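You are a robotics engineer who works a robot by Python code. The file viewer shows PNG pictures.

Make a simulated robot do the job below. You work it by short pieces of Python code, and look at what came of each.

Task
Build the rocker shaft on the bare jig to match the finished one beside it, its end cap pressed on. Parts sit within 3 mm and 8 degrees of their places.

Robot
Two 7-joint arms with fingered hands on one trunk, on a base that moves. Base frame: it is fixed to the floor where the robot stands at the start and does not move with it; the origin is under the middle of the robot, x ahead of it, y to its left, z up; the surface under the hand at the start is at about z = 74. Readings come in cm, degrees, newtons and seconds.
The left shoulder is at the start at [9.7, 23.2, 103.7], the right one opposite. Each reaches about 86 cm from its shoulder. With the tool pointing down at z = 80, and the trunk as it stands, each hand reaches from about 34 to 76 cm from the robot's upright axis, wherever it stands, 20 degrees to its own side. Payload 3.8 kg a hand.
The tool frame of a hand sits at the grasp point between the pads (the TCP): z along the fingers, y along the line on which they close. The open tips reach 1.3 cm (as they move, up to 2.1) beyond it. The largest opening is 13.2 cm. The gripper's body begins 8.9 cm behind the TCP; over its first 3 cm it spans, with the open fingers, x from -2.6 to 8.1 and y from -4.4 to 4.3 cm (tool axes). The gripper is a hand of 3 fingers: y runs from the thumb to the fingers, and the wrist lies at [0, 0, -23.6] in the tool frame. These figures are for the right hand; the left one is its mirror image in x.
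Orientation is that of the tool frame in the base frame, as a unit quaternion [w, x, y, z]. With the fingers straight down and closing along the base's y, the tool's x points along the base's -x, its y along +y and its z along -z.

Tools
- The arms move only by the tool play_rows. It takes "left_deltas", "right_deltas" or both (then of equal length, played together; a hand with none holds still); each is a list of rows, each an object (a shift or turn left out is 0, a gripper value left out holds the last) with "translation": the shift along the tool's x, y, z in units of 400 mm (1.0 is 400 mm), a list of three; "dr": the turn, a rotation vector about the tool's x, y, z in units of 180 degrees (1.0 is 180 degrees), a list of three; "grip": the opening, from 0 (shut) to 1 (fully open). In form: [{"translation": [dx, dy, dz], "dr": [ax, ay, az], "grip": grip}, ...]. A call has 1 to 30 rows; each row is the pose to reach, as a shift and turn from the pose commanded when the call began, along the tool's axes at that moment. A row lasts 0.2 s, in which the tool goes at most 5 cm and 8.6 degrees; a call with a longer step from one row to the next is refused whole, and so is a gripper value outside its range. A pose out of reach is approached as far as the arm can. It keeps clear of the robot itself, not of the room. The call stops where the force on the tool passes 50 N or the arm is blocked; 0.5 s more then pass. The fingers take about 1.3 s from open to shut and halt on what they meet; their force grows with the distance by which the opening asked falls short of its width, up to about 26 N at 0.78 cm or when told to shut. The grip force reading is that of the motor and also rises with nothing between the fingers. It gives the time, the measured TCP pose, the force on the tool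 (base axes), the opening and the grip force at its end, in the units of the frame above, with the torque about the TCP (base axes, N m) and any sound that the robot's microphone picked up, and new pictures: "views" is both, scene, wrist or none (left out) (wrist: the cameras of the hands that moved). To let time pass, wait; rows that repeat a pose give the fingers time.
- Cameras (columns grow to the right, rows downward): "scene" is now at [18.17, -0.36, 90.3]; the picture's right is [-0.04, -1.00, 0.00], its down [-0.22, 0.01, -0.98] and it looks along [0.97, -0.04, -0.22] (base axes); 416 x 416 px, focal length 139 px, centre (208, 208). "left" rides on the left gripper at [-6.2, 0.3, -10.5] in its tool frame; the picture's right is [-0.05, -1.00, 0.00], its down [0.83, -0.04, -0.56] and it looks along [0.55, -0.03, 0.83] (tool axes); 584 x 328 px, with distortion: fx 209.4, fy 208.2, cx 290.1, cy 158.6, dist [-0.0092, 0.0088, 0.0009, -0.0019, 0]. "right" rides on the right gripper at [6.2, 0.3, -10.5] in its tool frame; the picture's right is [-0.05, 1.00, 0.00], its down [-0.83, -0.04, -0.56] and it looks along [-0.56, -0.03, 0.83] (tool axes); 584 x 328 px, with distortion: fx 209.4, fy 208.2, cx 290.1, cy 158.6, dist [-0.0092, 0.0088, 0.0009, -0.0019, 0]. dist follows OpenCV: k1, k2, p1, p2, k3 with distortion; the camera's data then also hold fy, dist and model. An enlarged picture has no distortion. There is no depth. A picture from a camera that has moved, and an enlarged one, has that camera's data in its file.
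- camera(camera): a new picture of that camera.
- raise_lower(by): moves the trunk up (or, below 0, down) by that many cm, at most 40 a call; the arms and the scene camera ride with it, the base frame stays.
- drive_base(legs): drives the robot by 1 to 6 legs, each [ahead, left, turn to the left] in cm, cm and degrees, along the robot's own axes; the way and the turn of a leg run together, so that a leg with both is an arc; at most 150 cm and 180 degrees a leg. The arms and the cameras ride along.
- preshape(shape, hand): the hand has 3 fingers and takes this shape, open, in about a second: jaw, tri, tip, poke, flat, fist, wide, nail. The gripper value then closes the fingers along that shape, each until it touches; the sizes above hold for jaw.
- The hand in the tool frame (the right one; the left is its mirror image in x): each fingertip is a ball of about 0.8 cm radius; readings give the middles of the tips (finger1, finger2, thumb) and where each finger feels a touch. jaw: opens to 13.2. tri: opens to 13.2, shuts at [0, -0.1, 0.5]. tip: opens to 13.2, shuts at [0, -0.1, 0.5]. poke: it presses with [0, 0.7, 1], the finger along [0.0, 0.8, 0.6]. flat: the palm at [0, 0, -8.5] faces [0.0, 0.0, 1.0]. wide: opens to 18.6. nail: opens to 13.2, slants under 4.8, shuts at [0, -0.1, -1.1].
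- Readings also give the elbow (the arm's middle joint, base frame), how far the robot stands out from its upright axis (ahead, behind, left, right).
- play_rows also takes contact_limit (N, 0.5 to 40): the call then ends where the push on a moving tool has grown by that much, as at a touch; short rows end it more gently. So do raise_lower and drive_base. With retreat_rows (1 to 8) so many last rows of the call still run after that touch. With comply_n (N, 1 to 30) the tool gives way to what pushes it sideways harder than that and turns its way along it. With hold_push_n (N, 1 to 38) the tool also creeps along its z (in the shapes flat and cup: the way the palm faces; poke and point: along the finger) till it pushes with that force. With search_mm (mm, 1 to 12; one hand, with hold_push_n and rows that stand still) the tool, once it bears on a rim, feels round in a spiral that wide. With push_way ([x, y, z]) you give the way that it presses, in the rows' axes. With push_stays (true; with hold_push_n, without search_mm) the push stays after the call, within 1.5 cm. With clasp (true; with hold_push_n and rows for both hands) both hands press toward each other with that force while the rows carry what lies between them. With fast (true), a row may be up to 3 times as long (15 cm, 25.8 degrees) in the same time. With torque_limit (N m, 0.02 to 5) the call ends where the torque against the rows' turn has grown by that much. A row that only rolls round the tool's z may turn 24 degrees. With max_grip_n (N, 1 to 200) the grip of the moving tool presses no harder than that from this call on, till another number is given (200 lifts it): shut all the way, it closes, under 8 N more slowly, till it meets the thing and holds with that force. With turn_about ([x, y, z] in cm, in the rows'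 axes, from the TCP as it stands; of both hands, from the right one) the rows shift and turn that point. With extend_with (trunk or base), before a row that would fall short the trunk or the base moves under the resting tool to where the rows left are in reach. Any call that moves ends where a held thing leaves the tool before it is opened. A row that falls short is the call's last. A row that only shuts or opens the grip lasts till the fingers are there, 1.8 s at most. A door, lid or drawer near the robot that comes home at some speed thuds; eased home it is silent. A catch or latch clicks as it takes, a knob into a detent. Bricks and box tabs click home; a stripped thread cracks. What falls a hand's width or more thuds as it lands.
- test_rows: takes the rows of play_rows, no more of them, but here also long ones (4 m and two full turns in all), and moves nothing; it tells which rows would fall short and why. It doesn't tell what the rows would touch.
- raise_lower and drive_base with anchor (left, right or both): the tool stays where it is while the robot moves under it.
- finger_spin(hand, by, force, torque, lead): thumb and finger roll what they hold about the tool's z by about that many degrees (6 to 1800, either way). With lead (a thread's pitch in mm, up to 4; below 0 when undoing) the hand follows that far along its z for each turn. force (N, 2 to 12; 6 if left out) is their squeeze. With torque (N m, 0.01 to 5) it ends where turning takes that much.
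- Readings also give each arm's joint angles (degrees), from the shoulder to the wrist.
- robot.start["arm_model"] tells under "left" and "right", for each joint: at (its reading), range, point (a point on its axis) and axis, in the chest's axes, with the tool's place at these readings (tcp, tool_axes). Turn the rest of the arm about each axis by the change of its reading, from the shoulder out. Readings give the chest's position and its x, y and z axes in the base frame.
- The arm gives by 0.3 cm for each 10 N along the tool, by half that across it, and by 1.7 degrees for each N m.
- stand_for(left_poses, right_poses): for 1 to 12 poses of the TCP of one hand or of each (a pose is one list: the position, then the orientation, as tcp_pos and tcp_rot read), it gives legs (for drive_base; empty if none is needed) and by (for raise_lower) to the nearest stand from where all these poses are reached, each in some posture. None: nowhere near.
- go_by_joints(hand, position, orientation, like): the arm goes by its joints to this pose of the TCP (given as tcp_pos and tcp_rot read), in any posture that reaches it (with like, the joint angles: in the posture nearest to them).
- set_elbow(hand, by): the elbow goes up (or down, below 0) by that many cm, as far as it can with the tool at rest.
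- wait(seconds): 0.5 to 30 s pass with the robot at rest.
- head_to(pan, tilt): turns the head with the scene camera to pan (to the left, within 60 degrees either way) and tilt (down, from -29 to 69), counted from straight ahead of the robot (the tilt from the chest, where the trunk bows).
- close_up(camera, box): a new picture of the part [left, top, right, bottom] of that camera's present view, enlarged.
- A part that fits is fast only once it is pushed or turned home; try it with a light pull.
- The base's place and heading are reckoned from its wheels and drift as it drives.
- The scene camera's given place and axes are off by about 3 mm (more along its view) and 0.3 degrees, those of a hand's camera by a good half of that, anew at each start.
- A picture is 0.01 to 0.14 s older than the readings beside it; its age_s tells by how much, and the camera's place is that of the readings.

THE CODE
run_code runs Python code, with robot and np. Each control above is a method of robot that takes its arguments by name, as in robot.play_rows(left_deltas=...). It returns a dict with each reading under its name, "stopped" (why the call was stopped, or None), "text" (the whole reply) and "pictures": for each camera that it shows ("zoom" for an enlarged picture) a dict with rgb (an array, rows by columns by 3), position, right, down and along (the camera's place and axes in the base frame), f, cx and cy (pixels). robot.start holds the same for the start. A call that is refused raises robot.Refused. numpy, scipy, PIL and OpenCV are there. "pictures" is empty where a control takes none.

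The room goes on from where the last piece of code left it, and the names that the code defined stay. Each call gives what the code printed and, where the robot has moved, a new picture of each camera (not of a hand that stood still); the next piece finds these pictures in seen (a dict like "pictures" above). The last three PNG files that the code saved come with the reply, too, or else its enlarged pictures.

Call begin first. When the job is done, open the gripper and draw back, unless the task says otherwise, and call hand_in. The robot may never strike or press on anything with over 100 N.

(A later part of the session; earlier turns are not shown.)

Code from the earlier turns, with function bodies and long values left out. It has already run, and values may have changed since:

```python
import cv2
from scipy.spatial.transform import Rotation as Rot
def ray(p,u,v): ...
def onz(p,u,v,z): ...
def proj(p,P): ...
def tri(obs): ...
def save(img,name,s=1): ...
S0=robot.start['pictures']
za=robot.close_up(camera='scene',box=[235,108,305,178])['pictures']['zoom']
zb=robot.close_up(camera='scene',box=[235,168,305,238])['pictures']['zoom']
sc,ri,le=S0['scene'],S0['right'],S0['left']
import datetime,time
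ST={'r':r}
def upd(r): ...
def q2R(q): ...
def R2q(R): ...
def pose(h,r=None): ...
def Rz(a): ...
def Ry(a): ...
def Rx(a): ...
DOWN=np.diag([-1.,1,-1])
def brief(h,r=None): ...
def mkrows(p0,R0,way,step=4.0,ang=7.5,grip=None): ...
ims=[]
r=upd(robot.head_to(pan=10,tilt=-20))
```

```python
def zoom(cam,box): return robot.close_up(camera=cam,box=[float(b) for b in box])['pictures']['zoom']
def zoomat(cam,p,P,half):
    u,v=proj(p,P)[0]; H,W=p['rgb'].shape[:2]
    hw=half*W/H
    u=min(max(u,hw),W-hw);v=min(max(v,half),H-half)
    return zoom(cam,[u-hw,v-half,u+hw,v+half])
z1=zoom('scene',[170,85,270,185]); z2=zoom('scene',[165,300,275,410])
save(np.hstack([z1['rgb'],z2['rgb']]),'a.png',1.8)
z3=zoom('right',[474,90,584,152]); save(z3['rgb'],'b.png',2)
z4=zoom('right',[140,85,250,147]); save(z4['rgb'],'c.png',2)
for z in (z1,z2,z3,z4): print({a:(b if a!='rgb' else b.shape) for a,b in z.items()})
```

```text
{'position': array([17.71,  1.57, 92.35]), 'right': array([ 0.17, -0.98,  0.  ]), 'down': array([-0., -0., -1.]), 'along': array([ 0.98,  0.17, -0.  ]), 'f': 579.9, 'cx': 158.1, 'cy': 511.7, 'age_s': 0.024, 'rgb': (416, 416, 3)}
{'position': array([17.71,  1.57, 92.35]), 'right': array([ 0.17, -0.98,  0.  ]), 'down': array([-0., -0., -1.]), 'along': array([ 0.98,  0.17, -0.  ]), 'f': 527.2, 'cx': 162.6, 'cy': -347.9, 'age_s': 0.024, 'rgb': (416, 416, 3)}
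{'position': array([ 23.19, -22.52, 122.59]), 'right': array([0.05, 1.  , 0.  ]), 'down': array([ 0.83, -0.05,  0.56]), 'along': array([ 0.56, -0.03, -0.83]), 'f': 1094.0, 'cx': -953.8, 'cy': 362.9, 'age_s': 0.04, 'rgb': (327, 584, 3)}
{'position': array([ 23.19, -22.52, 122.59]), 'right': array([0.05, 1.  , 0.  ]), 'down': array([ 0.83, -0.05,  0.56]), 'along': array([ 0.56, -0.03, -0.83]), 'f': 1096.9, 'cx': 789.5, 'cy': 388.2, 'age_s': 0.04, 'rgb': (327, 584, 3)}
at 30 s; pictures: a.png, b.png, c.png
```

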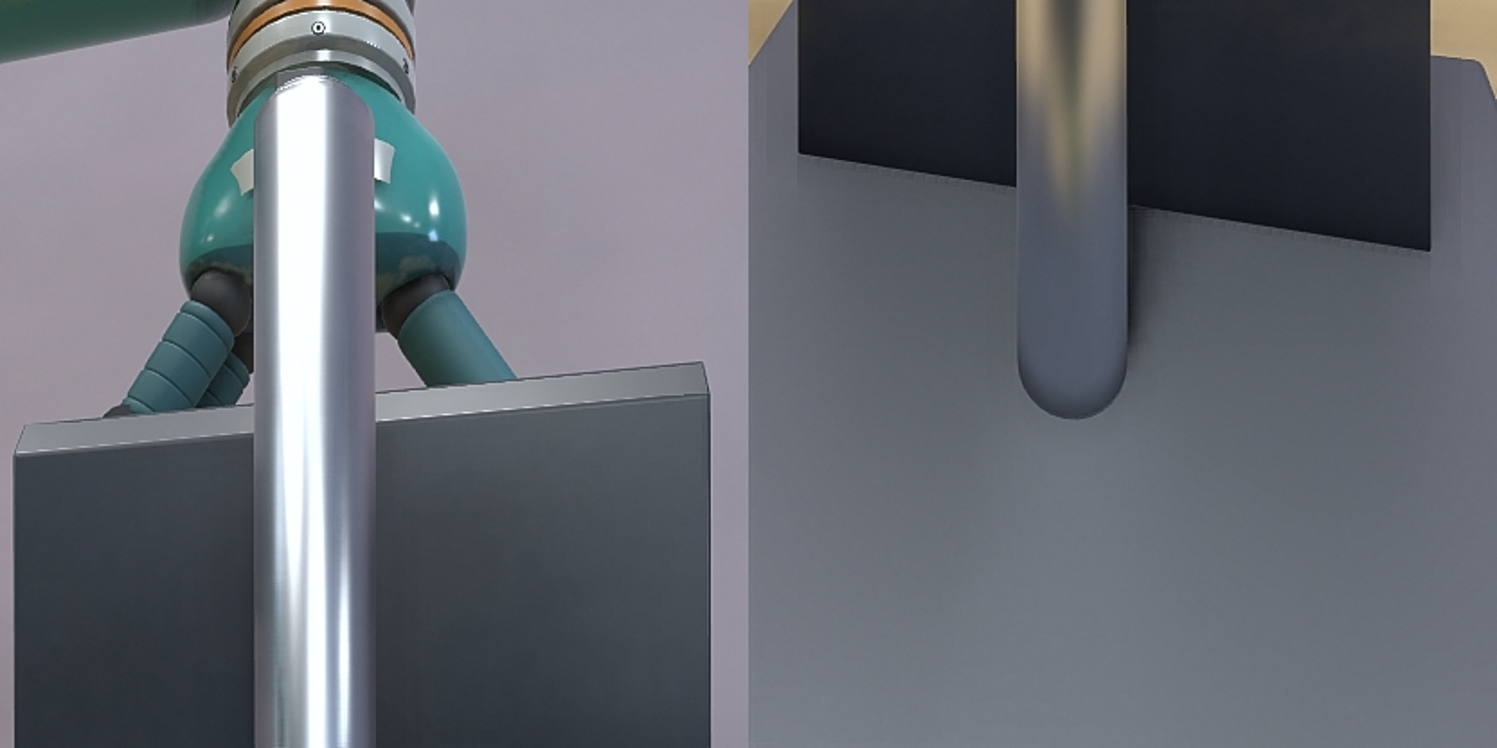

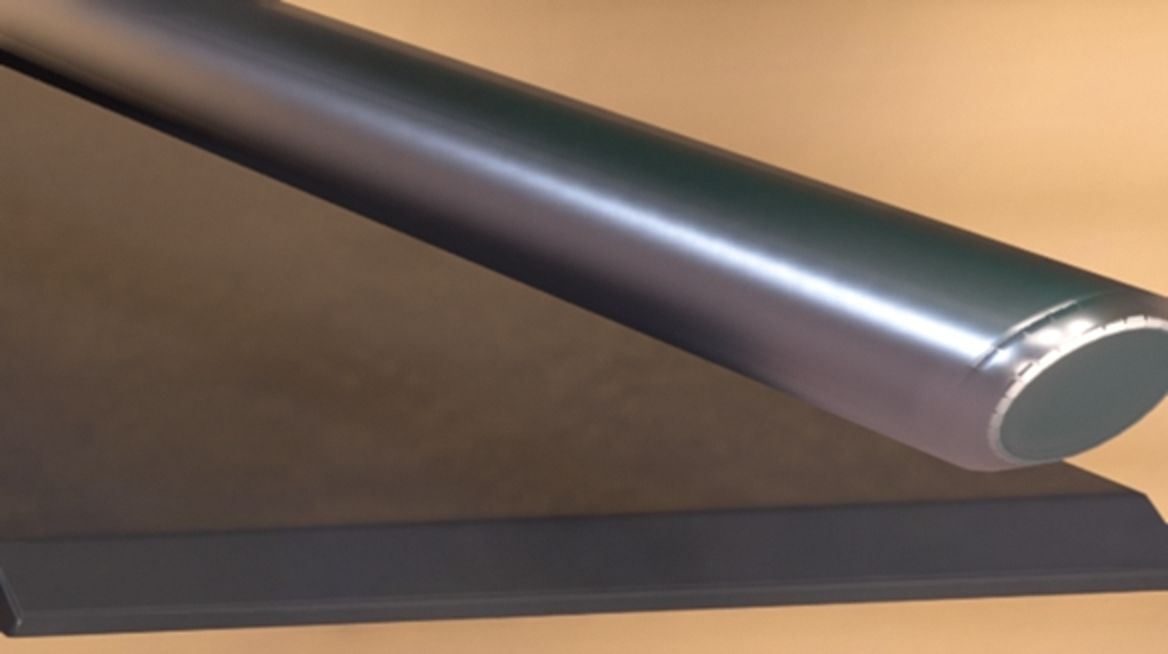

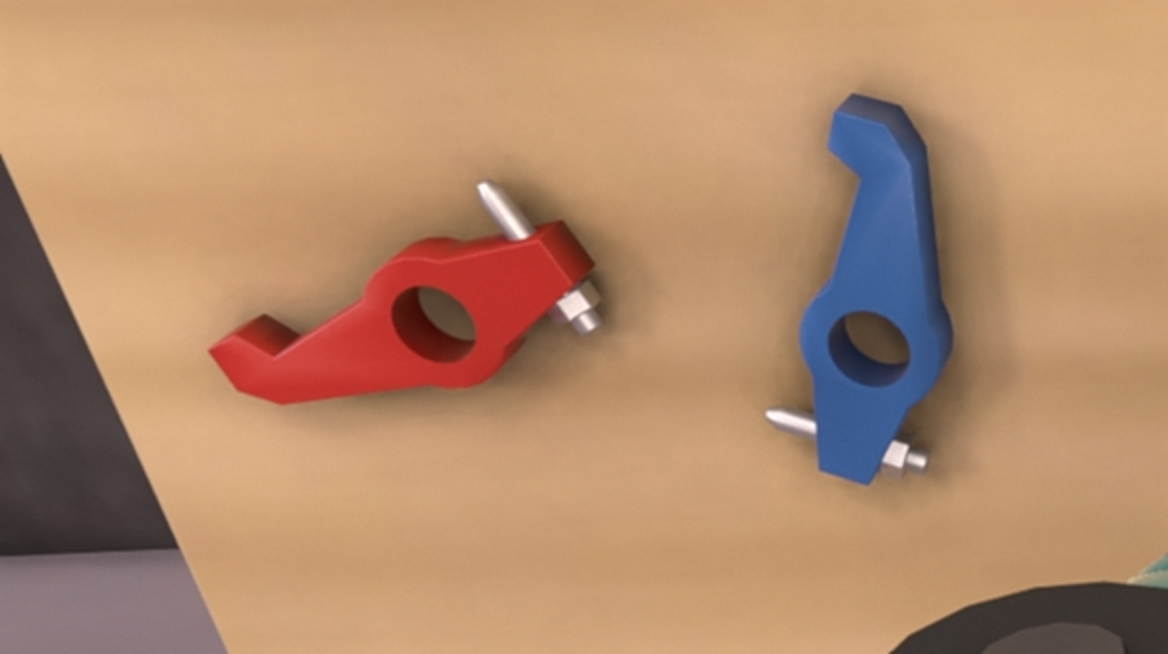

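```python
# shaft
X,e=tri([(z1,315/1.8,112/1.8),(z3,1092/2,393/2)]);print('top',X,e)
o,d=ray(z1,315/1.8,300/1.8)
for xx in (32,32.5,33): 
    P=o+d*(xx-o[0])/d[0]; print(P,'dia',(376-254)/1.8/z1['f']*((P-o)@z1['along']))
print('bottom front',[onz(z2,(1073-749)/1.8,419/1.8,z) for z in (75.8,76,76.2)])
print('plate bottom L',onz(z2,(799-749)/1.8,152/1.8,76),'R',onz(z2,(1430-749)/1.8,251/1.8,76))
pts=dict(holeL=(828,346),holeR=(910,350),holeT=(866,311),holeB=(872,386),hubL=(799,340),hubR=(945,350),endL=(819,470),endR=(868,485),nose1=(829,150),nose2=(835,110),nose3=(883,122),nose4=(908,166),nose5=(859,177))
for k,(u,v) in pts.items(): print(k,onz(z4,u/2,v/2,75.3))
```

```text
top [ 33.13   3.93 104.54] [0.13275541532738816, 0.13275541532737362]
[ 32.     3.67 100.92] dia 1.686411725858093
[ 32.5    3.74 101.22] dia 1.7454184342506087
[ 33.     3.82 101.52] dia 1.8044251426431241
bottom front [array([32.57,  3.69, 75.8 ]), array([32.39,  3.67, 76.  ]), array([32.21,  3.64, 76.2 ])]
plate bottom L [36.42 10.05 76.  ] R [36.35 -2.48 76.  ]
holeL [ 41.99 -40.66  75.3 ]
holeR [ 42.19 -38.81  75.3 ]
holeT [ 41.2 -39.6  75.3]
holeB [ 43.02 -39.88  75.3 ]
hubL [ 41.81 -41.29  75.3 ]
hubR [ 42.23 -38.01  75.3 ]
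endL [ 45.07 -41.63  75.3 ]
endR [ 45.52 -40.57  75.3 ]
nose1 [ 37.51 -39.54  75.3 ]
nose2 [ 36.65 -39.2   75.3 ]
nose3 [ 36.97 -38.22  75.3 ]
nose4 [ 37.95 -37.9   75.3 ]
nose5 [ 38.13 -39.03  75.3 ]
at 30 s; pictures: none, as the robot has not moved
```

```python
r=upd(robot.raise_lower(by=15))
print(r['text'])
```

```text
time: 31.9
left_tcp_pos: [50.65, 6.4, 117.23]
left_tcp_rot: [-0.002, 0.0, 1.0, 0.0]
left_wrist_force: [0.3, 0.0, -0.2]
left_torque: [0.02, 0.03, -0.01]
left_grip_width: 13.2
left_grasp_force: 0.0
left_shape: jaw
left_fingertips: [[-1.27, 7.45, 0.51], [1.19, 7.4, 0.42], [0.01, -7.5, 0.32]]
left_joint angles: [112.5, 38.5, -64.3, 68.1, -77.5, 109.3, -32.2]
left_elbow: [33.2, 28.29, 130.64]
right_tcp_pos: [29.59, -22.79, 126.89]
right_tcp_rot: [-0.001, 0.001, 1.0, -0.002]
right_wrist_force: [-0.3, 0.2, -0.4]
right_torque: [0.0, -0.02, 0.02]
right_grip_width: 1.34
right_grasp_force: 0.0
right_shape: jaw
right_fingertips: [[1.18, 1.56, 0.52], [-1.19, 1.55, 0.47], [0.05, -1.65, 0.34]]
right_joint angles: [5.0, 146.9, 37.5, 102.1, -28.9, 95.4, 129.5]
right_elbow: [5.88, -40.14, 145.21]
trunk travel left (down, up): [-47.5, 0.7]
robot x, y, heading: [-0.05, -0.02, -0.0]
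stands out: [59.4, 28.0, 35.7, 48.2]
chest position: [-1.07, -0.01, 117.81]
chest axes: [[0.9877, 0.0001, -0.1564], [-0.0001, 1.0, 0.0], [0.1564, 0.0, 0.9877]]
head pan, tilt: [10.0, 0.1]
at 32 s; pictures: scene, right, left
```

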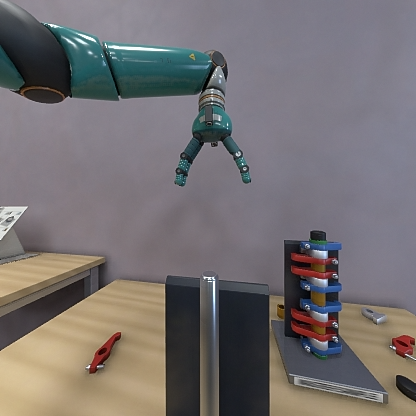

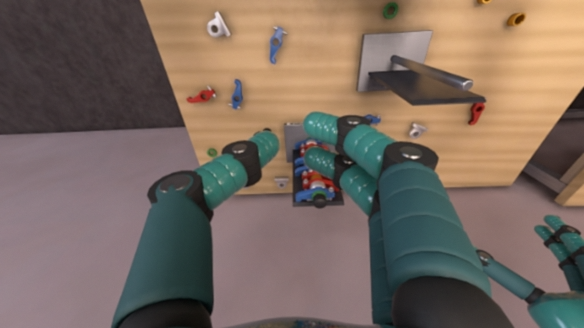

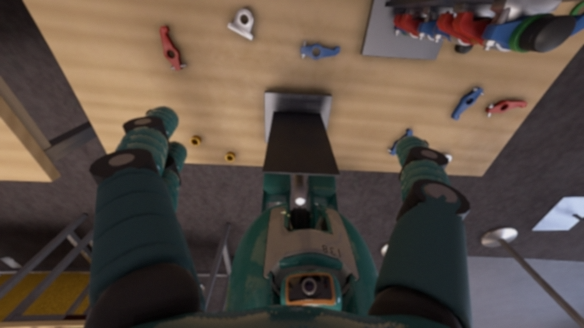

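```python
AM=robot.start['arm_model']
from scipy.optimize import least_squares
def fk_chest(h,J):
    m=AM[h];R=np.eye(3);t=np.zeros(3);pts=[]
    for i in range(7):
        p=np.array(m['point'][i]);a=np.array(m['axis'][i]);a=a/np.linalg.norm(a)
        pts.append(R@p+t)
        th=np.radians(J[i]-m['at'][i]);K=np.array([[0,-a[2],a[1]],[a[2],0,-a[0]],[-a[1],a[0],0]])
        Ri=np.eye(3)+np.sin(th)*K+(1-np.cos(th))*K@K
        t=R@(p-Ri@p)+t;R=R@Ri
    return R@np.array(m['tcp'])+t,R@np.array(m['tool_axes']).T,np.array(pts)
def chest(r=None):
    r=r or ST['r'];return np.array(r['chest position']),np.array(r['chest axes']).T
def fk(h,J,ch=None):
    c,C=ch or chest();p,R,pts=fk_chest(h,J)
    return C@p+c,C@R,pts@C.T+c
for h in ('left','right'):
    p,R,pts=fk(h,ST['r'][h+'_joint angles']);print(p,pose(h)[0]);print(R);print(pts)
def play(h,way,step=4.0,ang=7.5,grip=None,quiet=False,**kw):
    """move through waypoints (pos,R) in base frame"""
    for _ in range(10):
        p0,R0=pose(h)
        # split when too long
        rows=mkrows(p0,R0,way,step,ang,grip)
        if len(rows)<=30:
            r=upd(getattr(robot,'play_rows')(**{h+'_deltas':rows},**kw));break
        r=upd(robot.play_rows(**{h+'_deltas':rows[:30]},**kw))
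        if r['stopped']: break
        # drop passed waypoints
        while len(way)>1 and len(mkrows(p0,R0,way[:1],step,ang))<=30 :
            n=0
            for k in range(1,len(way)+1):
                if len(mkrows(p0,R0,way[:k],step,ang))<=30:n=k
            way=way[n:];break
    if not quiet or r['stopped']: brief(h)
    return r
def test(h,way):
    p0,R0=pose(h)
    rows=[{'translation':[float(v) for v in R0.T@(np.array(p)-p0)/40],'dr':[float(v) for v in Rot.from_matrix(R0.T@R).as_rotvec()/np.pi]} for p,R in way]
    return robot.test_rows(**{h+'_deltas':rows})['text']
r=upd(robot.preshape(shape='wide',hand='left'))
way=[([56,4,119],Ry(-34)@DOWN)]
print(test('left',way))
r=play('left',way,views='wrist')
L1=r['pictures']['left'];print(L1['position'],L1['along'])
save(L1['rgb'],'a.png',2.5)
```

```text
[ 50.62   6.38 117.19] [ 50.65   6.4  117.23]
[[-1.   -0.   -0.01]
 [-0.    1.   -0.  ]
 [ 0.01 -0.   -1.  ]]
[[  0.9   17.38 117.5 ]
 [  3.18  23.44 119.86]
 [ 12.09  25.79 122.84]
 [ 33.37  28.42 130.47]
 [ 40.51  22.53 134.18]
 [ 50.74   6.39 140.83]
 [ 50.71   6.39 135.33]]
[ 29.52 -22.83 126.92] [ 29.59 -22.79 126.89]
[[-1.  0.  0.]
 [ 0.  1. -0.]
 [-0. -0. -1.]]
[[  0.91 -17.4  117.5 ]
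 [  1.08 -24.29 117.48]
 [  1.81 -29.59 125.54]
 [  5.9  -40.36 145.17]
 [ 13.93 -35.59 148.65]
 [ 29.49 -22.78 150.55]
 [ 29.49 -22.79 145.04]]
every row is in reach
left fingertips at the last pose, as now bent (base frame): [[56.3, 14.1, 120.8], [54.4, 14.1, 119.4], [55.2, -6.1, 120.4]]
left t 34.3 pos [ 56.01   4.07 119.15] x [-0.83 -0.   -0.56] z [ 0.56 -0.   -0.83] F [0.7, 0.1, 0.3] w 18.57 gf 0.0 J [115.5, 44.8, -71.2, 90.5, -100.4, 88.9, -18.7] stop None
[ 55.29   4.47 131.14] [ 0.01 -0.03 -1.  ]
at 34 s; pictures: scene, left, a.png
```

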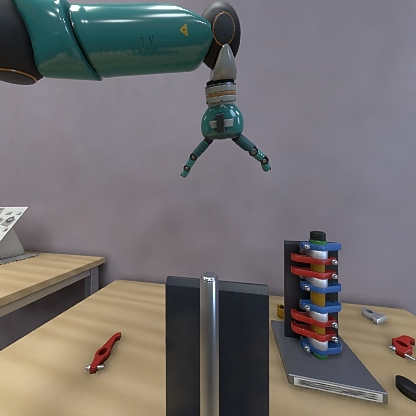

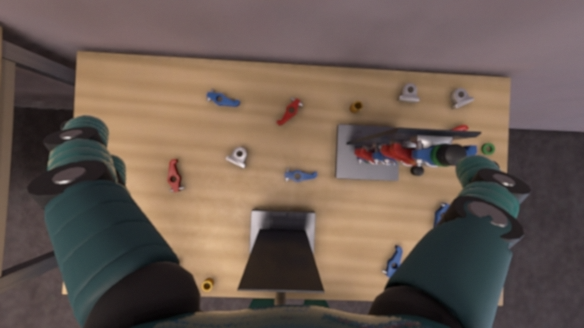

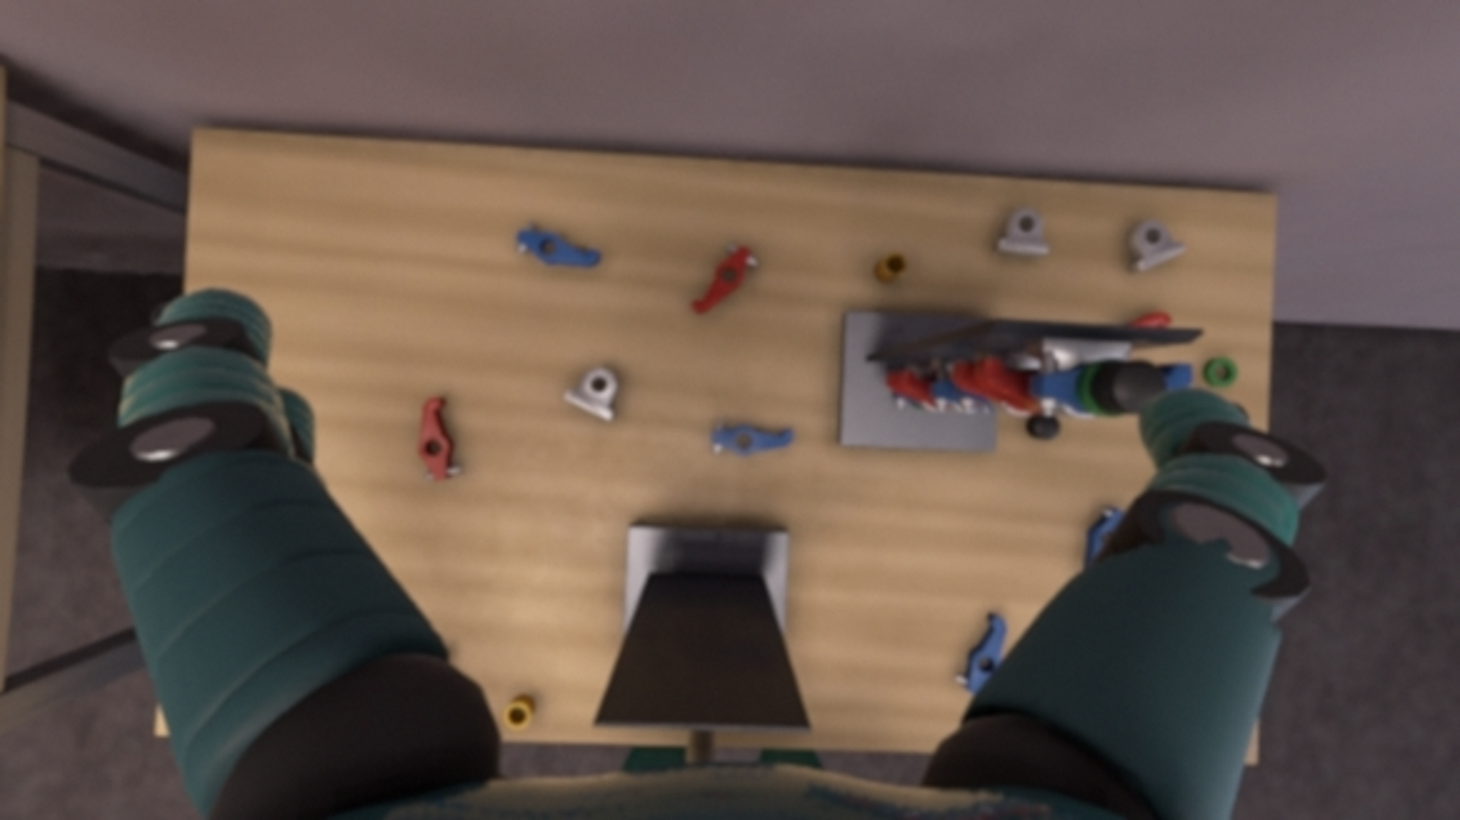

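```python
from PIL import ImageDraw
def ortho(p,c,z,half=6,ppc=40,grid=True,R=None):
    """top view, up=+x, left=+y, centre c"""
    n=int(2*half*ppc);s=(np.arange(n)+0.5)/ppc-half
    X=c[0]-s[:,None]+0*s[None,:];Y=c[1]-s[None,:]+0*s[:,None]
    P=np.stack([X.ravel(),Y.ravel(),np.full(n*n,z)],1)
    uv=proj(p,P).astype(np.float32)-0.5
    img=cv2.remap(np.ascontiguousarray(p['rgb']),uv[:,0].reshape(n,n),uv[:,1].reshape(n,n),cv2.INTER_CUBIC)
    if grid:
        img=img.copy();ov=img.copy()
        for k in range(-int(half),int(half)+1):
            q=int(round((half+k)*ppc))
            cv2.line(ov,(q,0),(q,n),(255,255,255) if k else (255,255,0),1);cv2.line(ov,(0,q),(n,q),(255,255,255) if k else (255,255,0),1)
        img=cv2.addWeighted(img,0.7,ov,0.3,0)
    return img
parts={}
for n,(u,v) in dict(blue4=(548,247),red3=(729,274),brassL=(896,263),ped3=(1025,223),ped2=(1153,235),green1=(1221,371),ped4=(599,384),red4=(433,449),blue3=(744,441),cap=(1044,427),brass1=(518,714),blue1=(986,664)).items():
    parts[n]=onz(L1,u/2.5,v/2.5,75.4 if n!='brassL' else 77);print(n,parts[n])
print('table',[onz(L1,u/2.5,v/2.5,74) for u,v in [(196,128),(1276,193),(157,736),(1257,762)]])
print('sample base',[onz(L1,u/2.5,v/2.5,76) for u,v in [(846,312),(841,444),(995,450)]])
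print('jig base',[onz(L1,u/2.5,v/2.5,76) for u,v in [(630,527),(788,531)]],'plate back',[onz(L1,u/2.5,v/2.5,76) for u,v in [(650,574),(762,577)]])
print('cap top',tri([(L1,1138/2.5,388/2.5),(ri,329,269)]))
# heights on sample (front of hubs)
def zat(p,u,v,c,rad):
    o,d=ray(p,u,v);dd=np.linalg.norm(np.array(c)-o[:2])-rad
    return o[2]+d[2]*dd/np.linalg.norm(d[:2])
cS=(57.0,-18.2)
for n,(u,v),rad in [('captop',(420,67),1.5),('ring top',(420,154),1.7),('blue top',(420,194),1.7),('ped top',(420,259),1.7),('red top',(410,346),1.7),('red bot',(410,411),1.7),('red top',(400,491),1.7),('ped top',(400,551),1.7),('blue top',(390,629),1.7),('blue bot',(390,688),1.7)]:
    print(n,round(zat(za,u/1.8,v/1.8,cS,rad),2))
for n,(u,v),rad in [('blue bot',(1115,47),1.7),('blue top',(1115,177),1.7),('ped top',(1110,233),1.7),('red top',(1105,303),1.7),('red bot',(1100,357),1.7),('red top',(1095,424),1.7),('ped top',(1090,477),1.7),('blue top',(1085,546),1.7),('ring top',(1080,595),1.7),('ring bot',(1075,624),1.7)]:
    print(n,round(zat(zb,(u-749)/1.8,v/1.8,cS,rad),2))
ims=[]
for n,zz in [('blue3',75.4),('red3',75.4),('ped4',75.8),('blue4',75.4),('red4',75.4),('brassL',77)]:
    z=zoomat('left',L1,parts[n],28); ims.append(ortho(z,parts[n],zz))
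save(np.vstack([np.hstack(ims[:3]),np.hstack(ims[3:])]),'a.png')
```

```text
blue4 [71.01 22.34 75.4 ]
red3 [69.11  3.07 75.4 ]
brassL [ 70.82 -14.38  77.  ]
ped3 [ 76.47 -29.04  75.4 ]
ped2 [ 75.95 -43.46  75.4 ]
green1 [ 61.25 -51.64  75.4 ]
ped4 [56.67 16.29 75.4 ]
red4 [49.06 33.2  75.4 ]
blue3 [51.26  0.68 75.4 ]
cap [ 54.17 -31.98  75.4 ]
brass1 [21.6  23.03 75.4 ]
blue1 [ 28.22 -26.56  75.4 ]
table [array([82.13, 60.12, 74.  ]), array([ 81.99, -58.65,  74.  ]), array([17.91, 60.18, 74.  ]), array([ 17.82, -58.25,  74.  ])]
sample base [array([65.54, -9.55, 76.  ]), array([51.41, -9.59, 76.  ]), array([ 51.47, -26.29,  76.  ])]
jig base [array([41.78, 12.24, 76.  ]), array([41.96, -4.35, 76.  ])] plate back [array([36.93,  9.93, 76.  ]), array([37.01, -1.82, 76.  ])]
cap top (array([ 57.05, -17.95, 104.51]), [0.044788649060536166, 0.04478864906055042])
captop 104.96
ring top 103.1
blue top 102.27
ped top 100.9
red top 99.05
red bot 97.63
red top 95.86
ped top 94.5
blue top 92.71
blue bot 91.32
blue bot 91.3
blue top 88.16
ped top 86.77
red top 85.0
red bot 83.61
red top 81.86
ped top 80.44
blue top 78.57
ring top 77.21
ring bot 76.39
at 34 s; pictures: a.png
```

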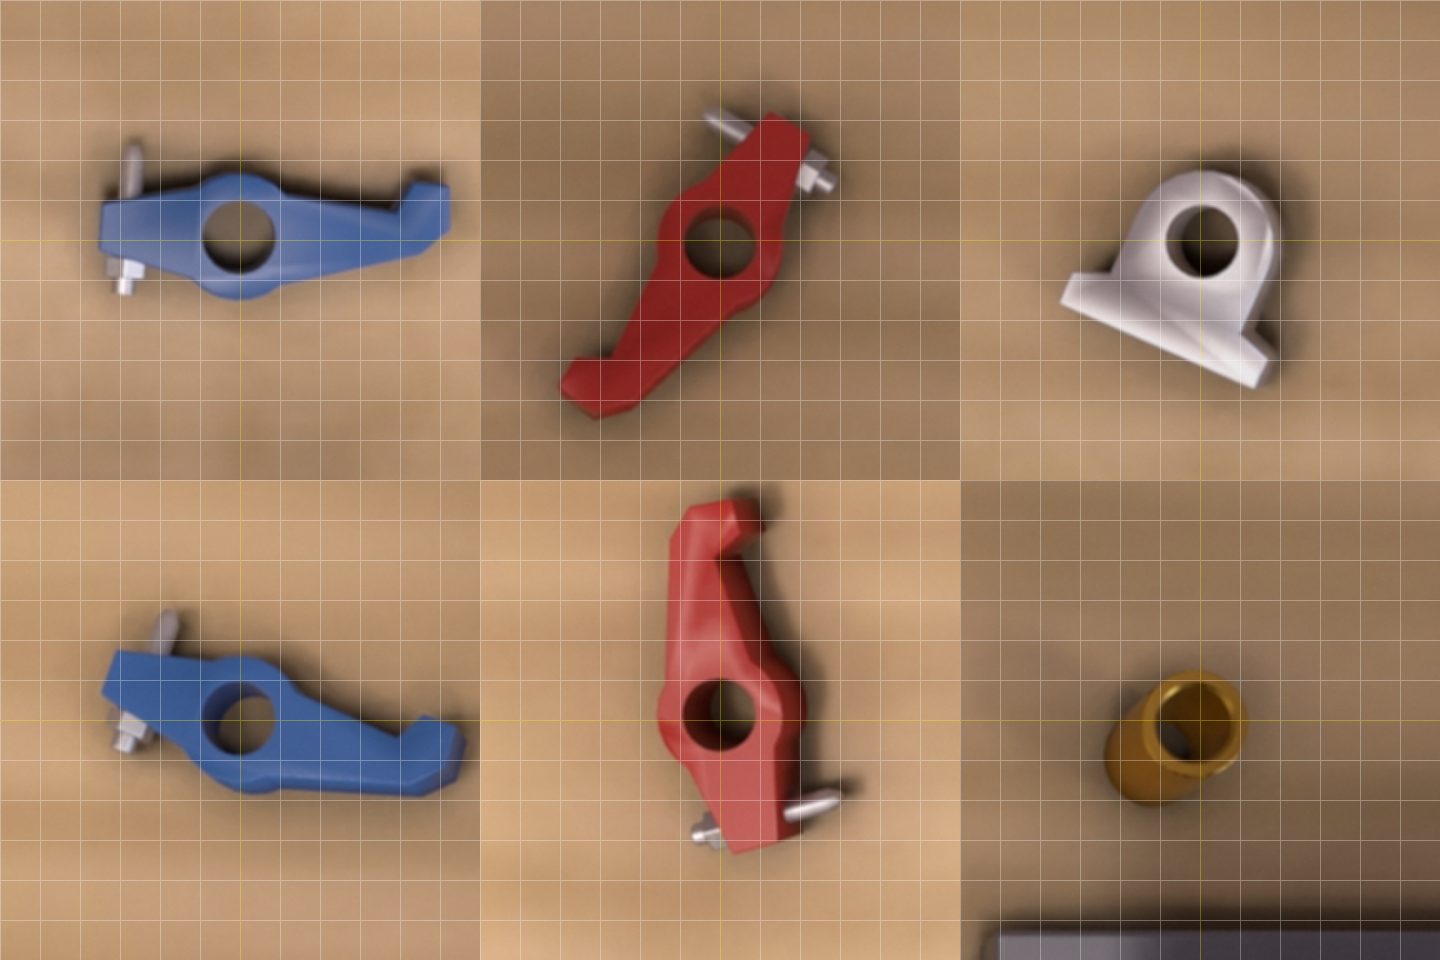

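```python
way=[([56,-17,117],Ry(-34)@DOWN)]
print(test('left',way))
print(pose('right')[0])
r=play('left',[([55,-8,118],Ry(-34)@DOWN)],views='wrist')
L2=r['pictures']['left'];print(L2['position'])
z=zoomat('left',L2,[57,-18,95],60);save(z['rgb'],'a.png',2)
```

```text
every row is in reach
left fingertips at the last pose, as now bent (base frame): [[56.3, -6.8, 118.7], [54.3, -6.8, 117.3], [55.1, -27.2, 118.2]]
[ 29.48 -22.82 126.93]
left t 35.6 pos [ 55.18  -8.09 117.89] x [-0.83 -0.   -0.56] z [ 0.56  0.   -0.83] F [0.2, -0.2, 0.0] w 18.57 gf 0.1 J [120.3, 25.3, -72.9, 74.8, -102.0, 89.3, -14.5] stop None
[ 54.36  -7.72 130.09]
at 36 s; pictures: scene, left, a.png
```

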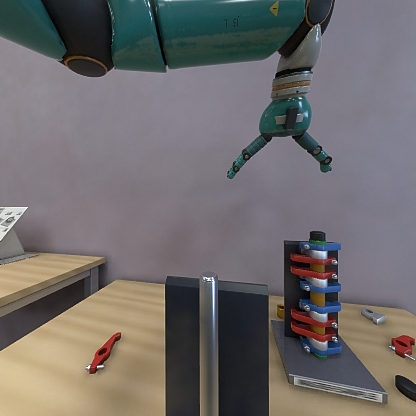

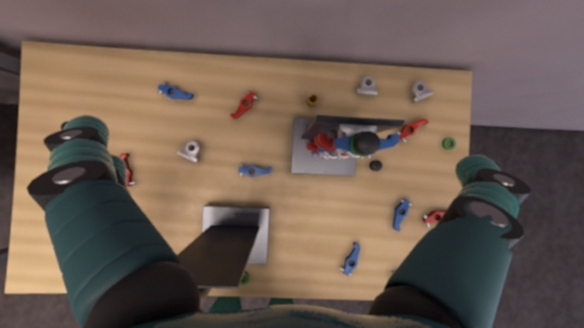

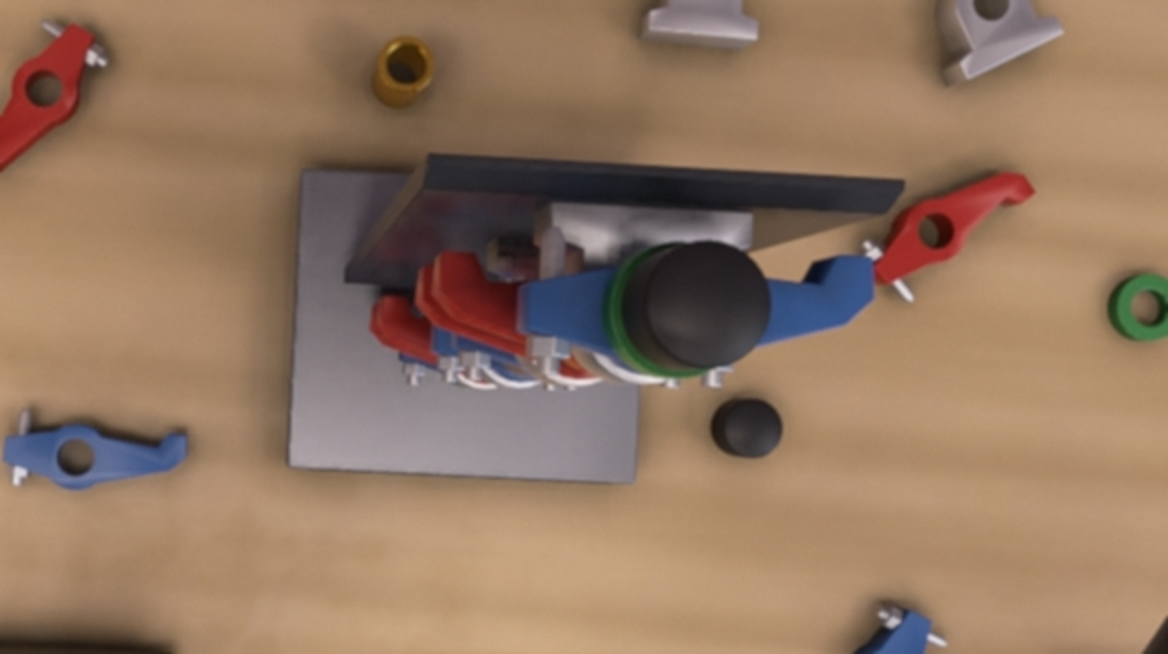

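```python
z=zoomat('left',L2,[57,-18.5,102],32);a=ortho(z,[57.1,-17.95],102.3,half=7,ppc=50)
z=zoomat('left',L2,parts['blue3'],28);b=ortho(z,parts['blue3'],75.4,half=7,ppc=50)
save(np.hstack([a,b]),'a.png')
parts['red2']=onz(L2,412,130,75.4);parts['blue2']=onz(L2,402,212,75.4);parts['red1']=onz(L2,435,217,75.4);parts['green2']=onz(L2,244,277,74.8)
parts['ped1']=np.array([23.8,-41.9,75.8]);parts['brass2']=np.array([26.5,31.3,75.8])
print(parts)
```

```text
{'blue4': array([71.01, 22.34, 75.4 ]), 'red3': array([69.11,  3.07, 75.4 ]), 'brassL': array([ 70.82, -14.38,  77.  ]), 'ped3': array([ 76.47, -29.04,  75.4 ]), 'ped2': array([ 75.95, -43.46,  75.4 ]), 'green1': array([ 61.25, -51.64,  75.4 ]), 'ped4': array([56.67, 16.29, 75.4 ]), 'red4': array([49.06, 33.2 , 75.4 ]), 'blue3': array([51.26,  0.68, 75.4 ]), 'cap': array([ 54.17, -31.98,  75.4 ]), 'brass1': array([21.6 , 23.03, 75.4 ]), 'blue1': array([ 28.22, -26.56,  75.4 ]), 'red2': array([ 63.96, -41.59,  75.4 ]), 'blue2': array([ 41.87, -39.78,  75.4 ]), 'red1': array([ 40.87, -48.85,  75.4 ]), 'green2': array([23.09,  1.24, 74.8 ]), 'ped1': array([ 23.8, -41.9,  75.8]), 'brass2': array([26.5, 31.3, 75.8])}
at 36 s; pictures: a.png
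```

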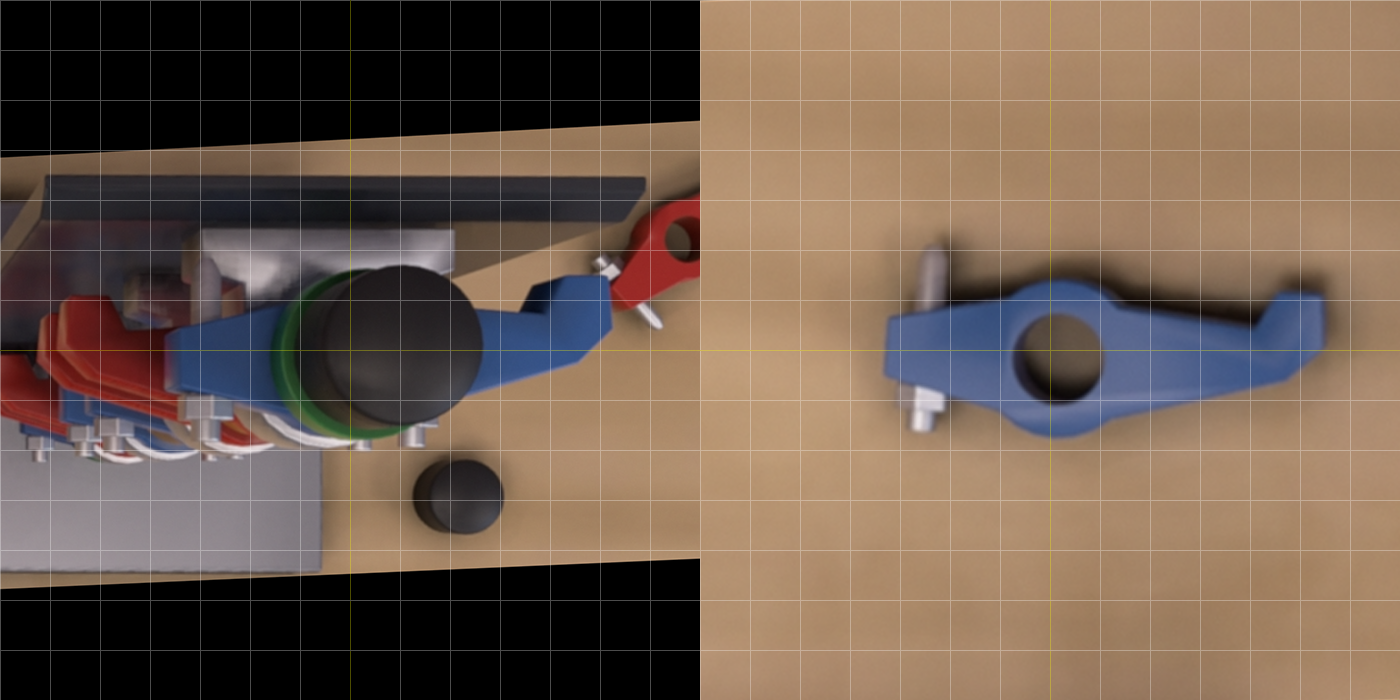

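```python
def ik(h,p,R,ch=None,seed=None,n=1,elbow=None,rng=np.random.default_rng(0),margin=4):
    m=AM[h];lo=np.array([a[0] for a in m['range']])+margin;hi=np.array([a[1] for a in m['range']])-margin
    ch=ch or chest();out=[]
    for k in range(n):
        s=np.clip(np.array(seed,float),lo+.01,hi-.01) if (seed is not None and k==0) else rng.uniform(lo,hi)
        def f(J):
            a,B,pts=fk(h,J,ch)
            return np.concatenate([a-p,20*Rot.from_matrix(B@R.T).as_rotvec(),0.001*(J-s)])
        o=least_squares(f,s,bounds=(lo,hi),max_nfev=60)
        if np.linalg.norm(o.fun[:6])<0.15: out.append(o.x)
    return out
def chest_at(bx,by,hd,hi=True):
    c,pit=(np.array([-1.02,0,117.8]),9.0) if hi is True else ((np.array([5.1,0,102.47]),30.9) if hi is False else (np.array([5.1,0,102.47])*(1-hi)+hi*np.array([-1.02,0,117.8]),30.9*(1-hi)+9*hi))
    return Rz(hd)@c+np.array([bx,by,0]),Rz(hd)@Ry(pit)
def dbox(P,lo,hi): return np.linalg.norm(np.maximum(np.maximum(np.array(lo)-P,P-np.array(hi)),0),axis=-1)
OBS={'jig':([31.3,-2.6,74],[38,10.2,105]),'sample':([55,-24.6,74],[61.8,-11.5,105.2]),'table':([17.5,-59,60],[82.5,61,74])}
def armclear(h,J,ch=None):
    p,R,pts=fk(h,J,ch);res={}
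    segs=[(pts[1],pts[3],6.0),(pts[3],pts[5],5.0),(pts[5],p-11*R[:,2],4.5)]
    for k,(lo,hi) in OBS.items():
        res[k]=round(min(dbox(a+(b-a)*np.linspace(0,1,15)[:,None],lo,hi).min()-rad for a,b,rad in segs),1)
    return res
t=time.time()
ch=chest_at(-12,0,0)
SH=np.array([33.12,3.9,104.7])
for yaw in (0,90,180,270):
    sol=ik('right',SH+[0,0,3],Rz(yaw)@DOWN,ch,n=8)
    print('A yaw',yaw)
    for J in sol: print('  ',J.round(),fk('right',J,ch)[2][3].round())
print(time.time()-t)
for z,pit in ((99,90),(78,60)):
  for yaw in (0,-35):
    R=Rz(yaw)@Ry(-pit)@DOWN
    sol=ik('left',np.array([SH[0],SH[1],z])-2.7*R[:,2],R,ch,n=6)
    print('B',z,yaw)
    for J in sol: print('  ',J.round(),fk('left',J,ch)[2][3].round())
```

```text
A yaw 0
   [ 153.   15. -143.   79.   -5.   60.  126.] [ 11. -12. 143.]
   [ 98.  23. -52.  80. -93. 111. 166.] [ 24. -22. 121.]
A yaw 90
   [  98.   23.  -52.   80.   87. -111. -104.] [ 24. -22. 121.]
   [126.  31. -97.  80. -57.  79.  68.] [ 20. -23. 135.]
   [128.  31. -99.  80. -55.  78.  67.] [ 19. -22. 136.]
A yaw 180
   [ 130.   31. -102.   80.  127.  -76.  156.] [ 19. -22. 137.]
   [115.  31. -79.  80. -72.  91. -16.] [ 22. -24. 130.]
   [  98.   23.  -52.   80.   87. -111.  166.] [ 24. -22. 121.]
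A yaw 270
   [  98.   23.  -52.   80.  -93.  111. -104.] [ 24. -22. 121.]
6.023061990737915
B 99 0
   [ 28.  20. -62. 129. 121.  83. -26.] [ 2. 31. 88.]
   [  1.  -2. -44. 128. 115.  49. -46.] [-14.  21.  85.]
   [ 52.  28. -82. 129. 133. 106.  -9.] [13. 33. 97.]
   [  48.   28.  -78.  129.  -49. -103.  168.] [12. 33. 95.]
B 99 -35
   [  51.   61.  -79.  136.  -47.  -55. -168.] [  9.  48. 106.]
   [  86.   56. -120.  136.  -49.  -78. -146.] [ 18.  42. 117.]
   [  80.   58. -112.  136.  130.   73.   30.] [ 16.  44. 115.]
   [ -1.   4. -14. 134.  35. -38.  63.] [-14.  26.  85.]
B 78 0
   [ 31.  24. -67. 113. -30. -85. 168.] [ 4. 33. 90.]
   [-11. -19. -28. 112. -43. -43. 111.] [-18.  12.  88.]
   [  97.   11. -131.  113. -160.   93.   65.] [ 23.  17. 115.]
   [  97.   11. -131.  113. -160.   93.   65.] [ 23.  17. 115.]
   [ 31.  24. -67. 113. -30. -85. 168.] [ 4. 33. 90.]
B 78 -35
   [  2.  12. -22. 117.  18. -47.  79.] [-12.  30.  86.]
   [  90.   38. -133.  118.  -26.  -66. -136.] [ 22.  33. 115.]
   [ -4. -19.  -2. 117.  24. -60.  40.] [-15.  14.  87.]
   [ -4. -19.  -2. 117.  24. -60.  40.] [-15.  14.  87.]
   [  83.   44. -124.  119.  153.   61.   35.] [ 20.  37. 113.]
   [  69.   50. -107.  119.  155.   54.   18.] [ 16.  42. 108.]
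at 36 s; pictures: none, as the robot has not moved
```

```python
way=[([50,10,119],DOWN),([38,42,108],Rz(60)@Ry(10)@DOWN)]
print(test('left',way))
r=play('left',way,views='wrist')
L3=r['pictures']['left'];print(L3['position'],L3['along'])
save(L3['rgb'],'a.png',2.5)
```

```text
every row is in reach
left fingertips at the last pose, as now bent (base frame): [[29.8, 48.5, 109.3], [28.6, 46.4, 109.7], [46.9, 37.2, 109.8]]
left t 39.0 pos [ 37.89  41.87 108.14] x [-0.49 -0.85  0.17] z [-0.09 -0.15 -0.99] F [-0.6, -0.3, -0.5] w 18.57 gf 0.1 J [100.9, 101.0, -83.1, 100.2, -62.5, 94.4, -8.5] stop None
[ 41.64  48.81 117.55] [-0.32 -0.61 -0.72]
at 39 s; pictures: scene, left, a.png
```

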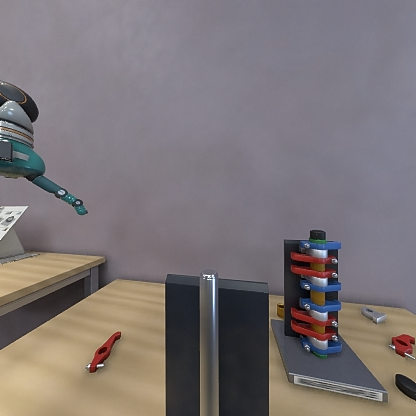

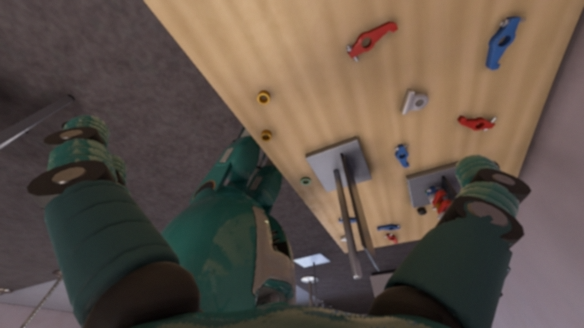

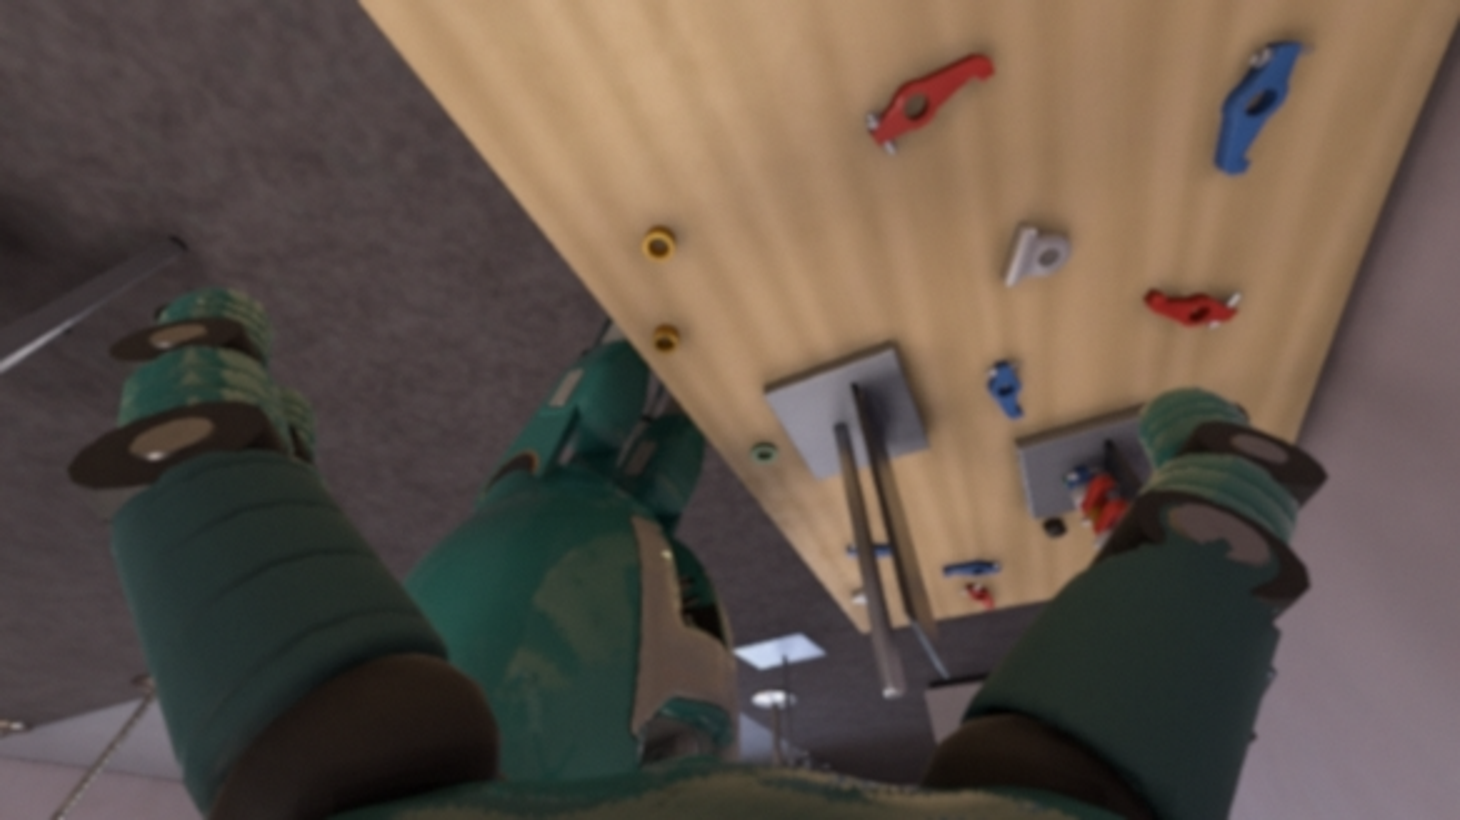

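```python
r=upd(robot.preshape(shape='poke',hand='left'));print(r['left_fingertips'],r['left_grip_width'])
p=robot.camera(camera='left')['pictures']['left']
r=upd(robot.head_to(pan=55,tilt=0));s=r['pictures']['scene']
z=zoomat('scene',s,pose('left')[0]+[0,0,6],60)
save(p['rgb'],'a.png',1.5);save(z['rgb'],'b.png',1.5)
```

```text
[[-1.2, 1.6, -1.82], [1.21, 1.61, -1.78], [-0.01, 2.68, -1.41]] 0.0
at 42 s; pictures: scene, left, a.png, b.png
```

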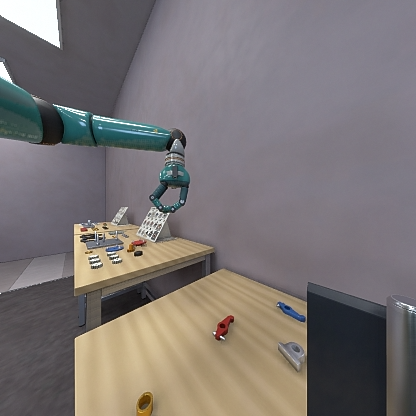

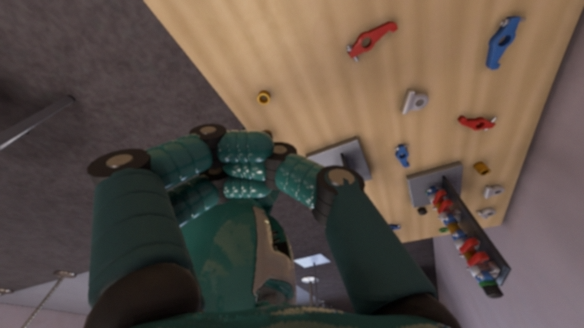

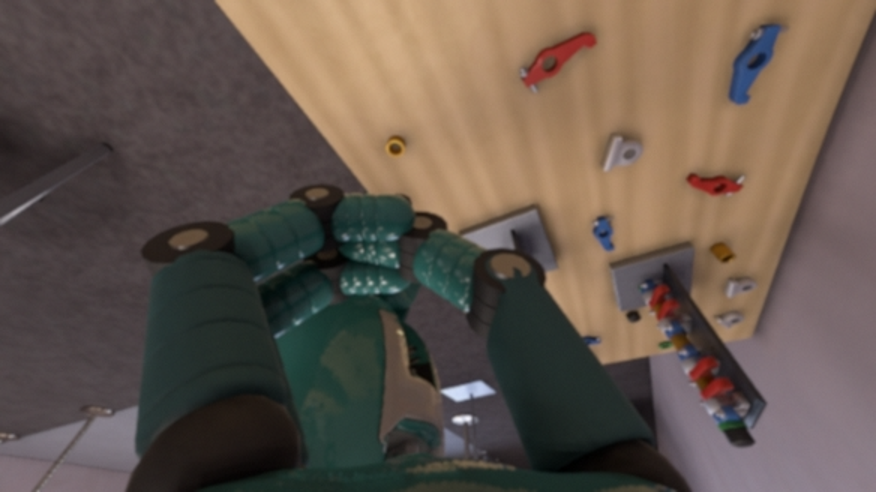

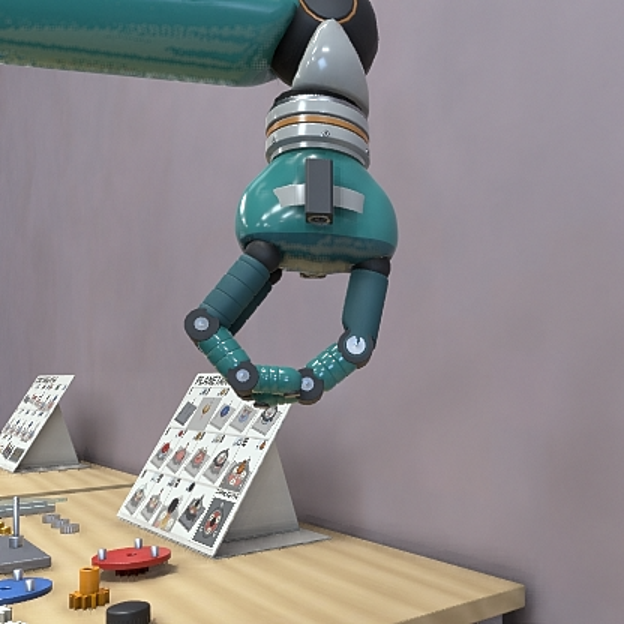

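```python
r=upd(robot.wait(seconds=1));print(r['left_fingertips'],r['left_grasp_force'])
r=upd(robot.preshape(shape='jaw',hand='left'));print(r['left_fingertips'])
r=upd(robot.play_rows(left_deltas=[{'grip':0.2}]));print(r['left_fingertips'])
z1=zoomat('scene',s,pose('left')[0]+[0,0,5],40)
r=upd(robot.preshape(shape='poke',hand='left'));r=upd(robot.wait(seconds=1));print(r['left_fingertips'],r['left_grasp_force'])
z2=zoomat('scene',s,pose('left')[0]+[0,0,5],40)
r=upd(robot.preshape(shape='flat',hand='left'));r=upd(robot.wait(seconds=1));print(r['left_fingertips'],r['left_grasp_force'])
z3=zoomat('scene',s,pose('left')[0]+[0,0,5],40)
save(np.hstack([z1['rgb'],z2['rgb'],z3['rgb']]),'a.png',1.2)
```

```text
[[-1.23, 1.66, -2.0], [1.24, 1.67, -2.07], [0.02, 2.65, -1.67]] 0.0
[[-1.29, 7.22, 0.62], [1.21, 7.31, 0.66], [-0.02, -6.96, 0.61]]
[[-1.18, 1.44, 0.36], [1.16, 1.44, 0.43], [-0.02, -1.57, 0.19]]
[[-1.14, 1.6, -1.91], [1.22, 1.61, -1.92], [0.01, 2.63, -1.53]] 0.1
[[-1.18, 1.29, 1.56], [1.18, 1.41, 1.4], [-0.06, 2.1, 0.29]] 0.0
at 51 s; pictures: scene, a.png
```

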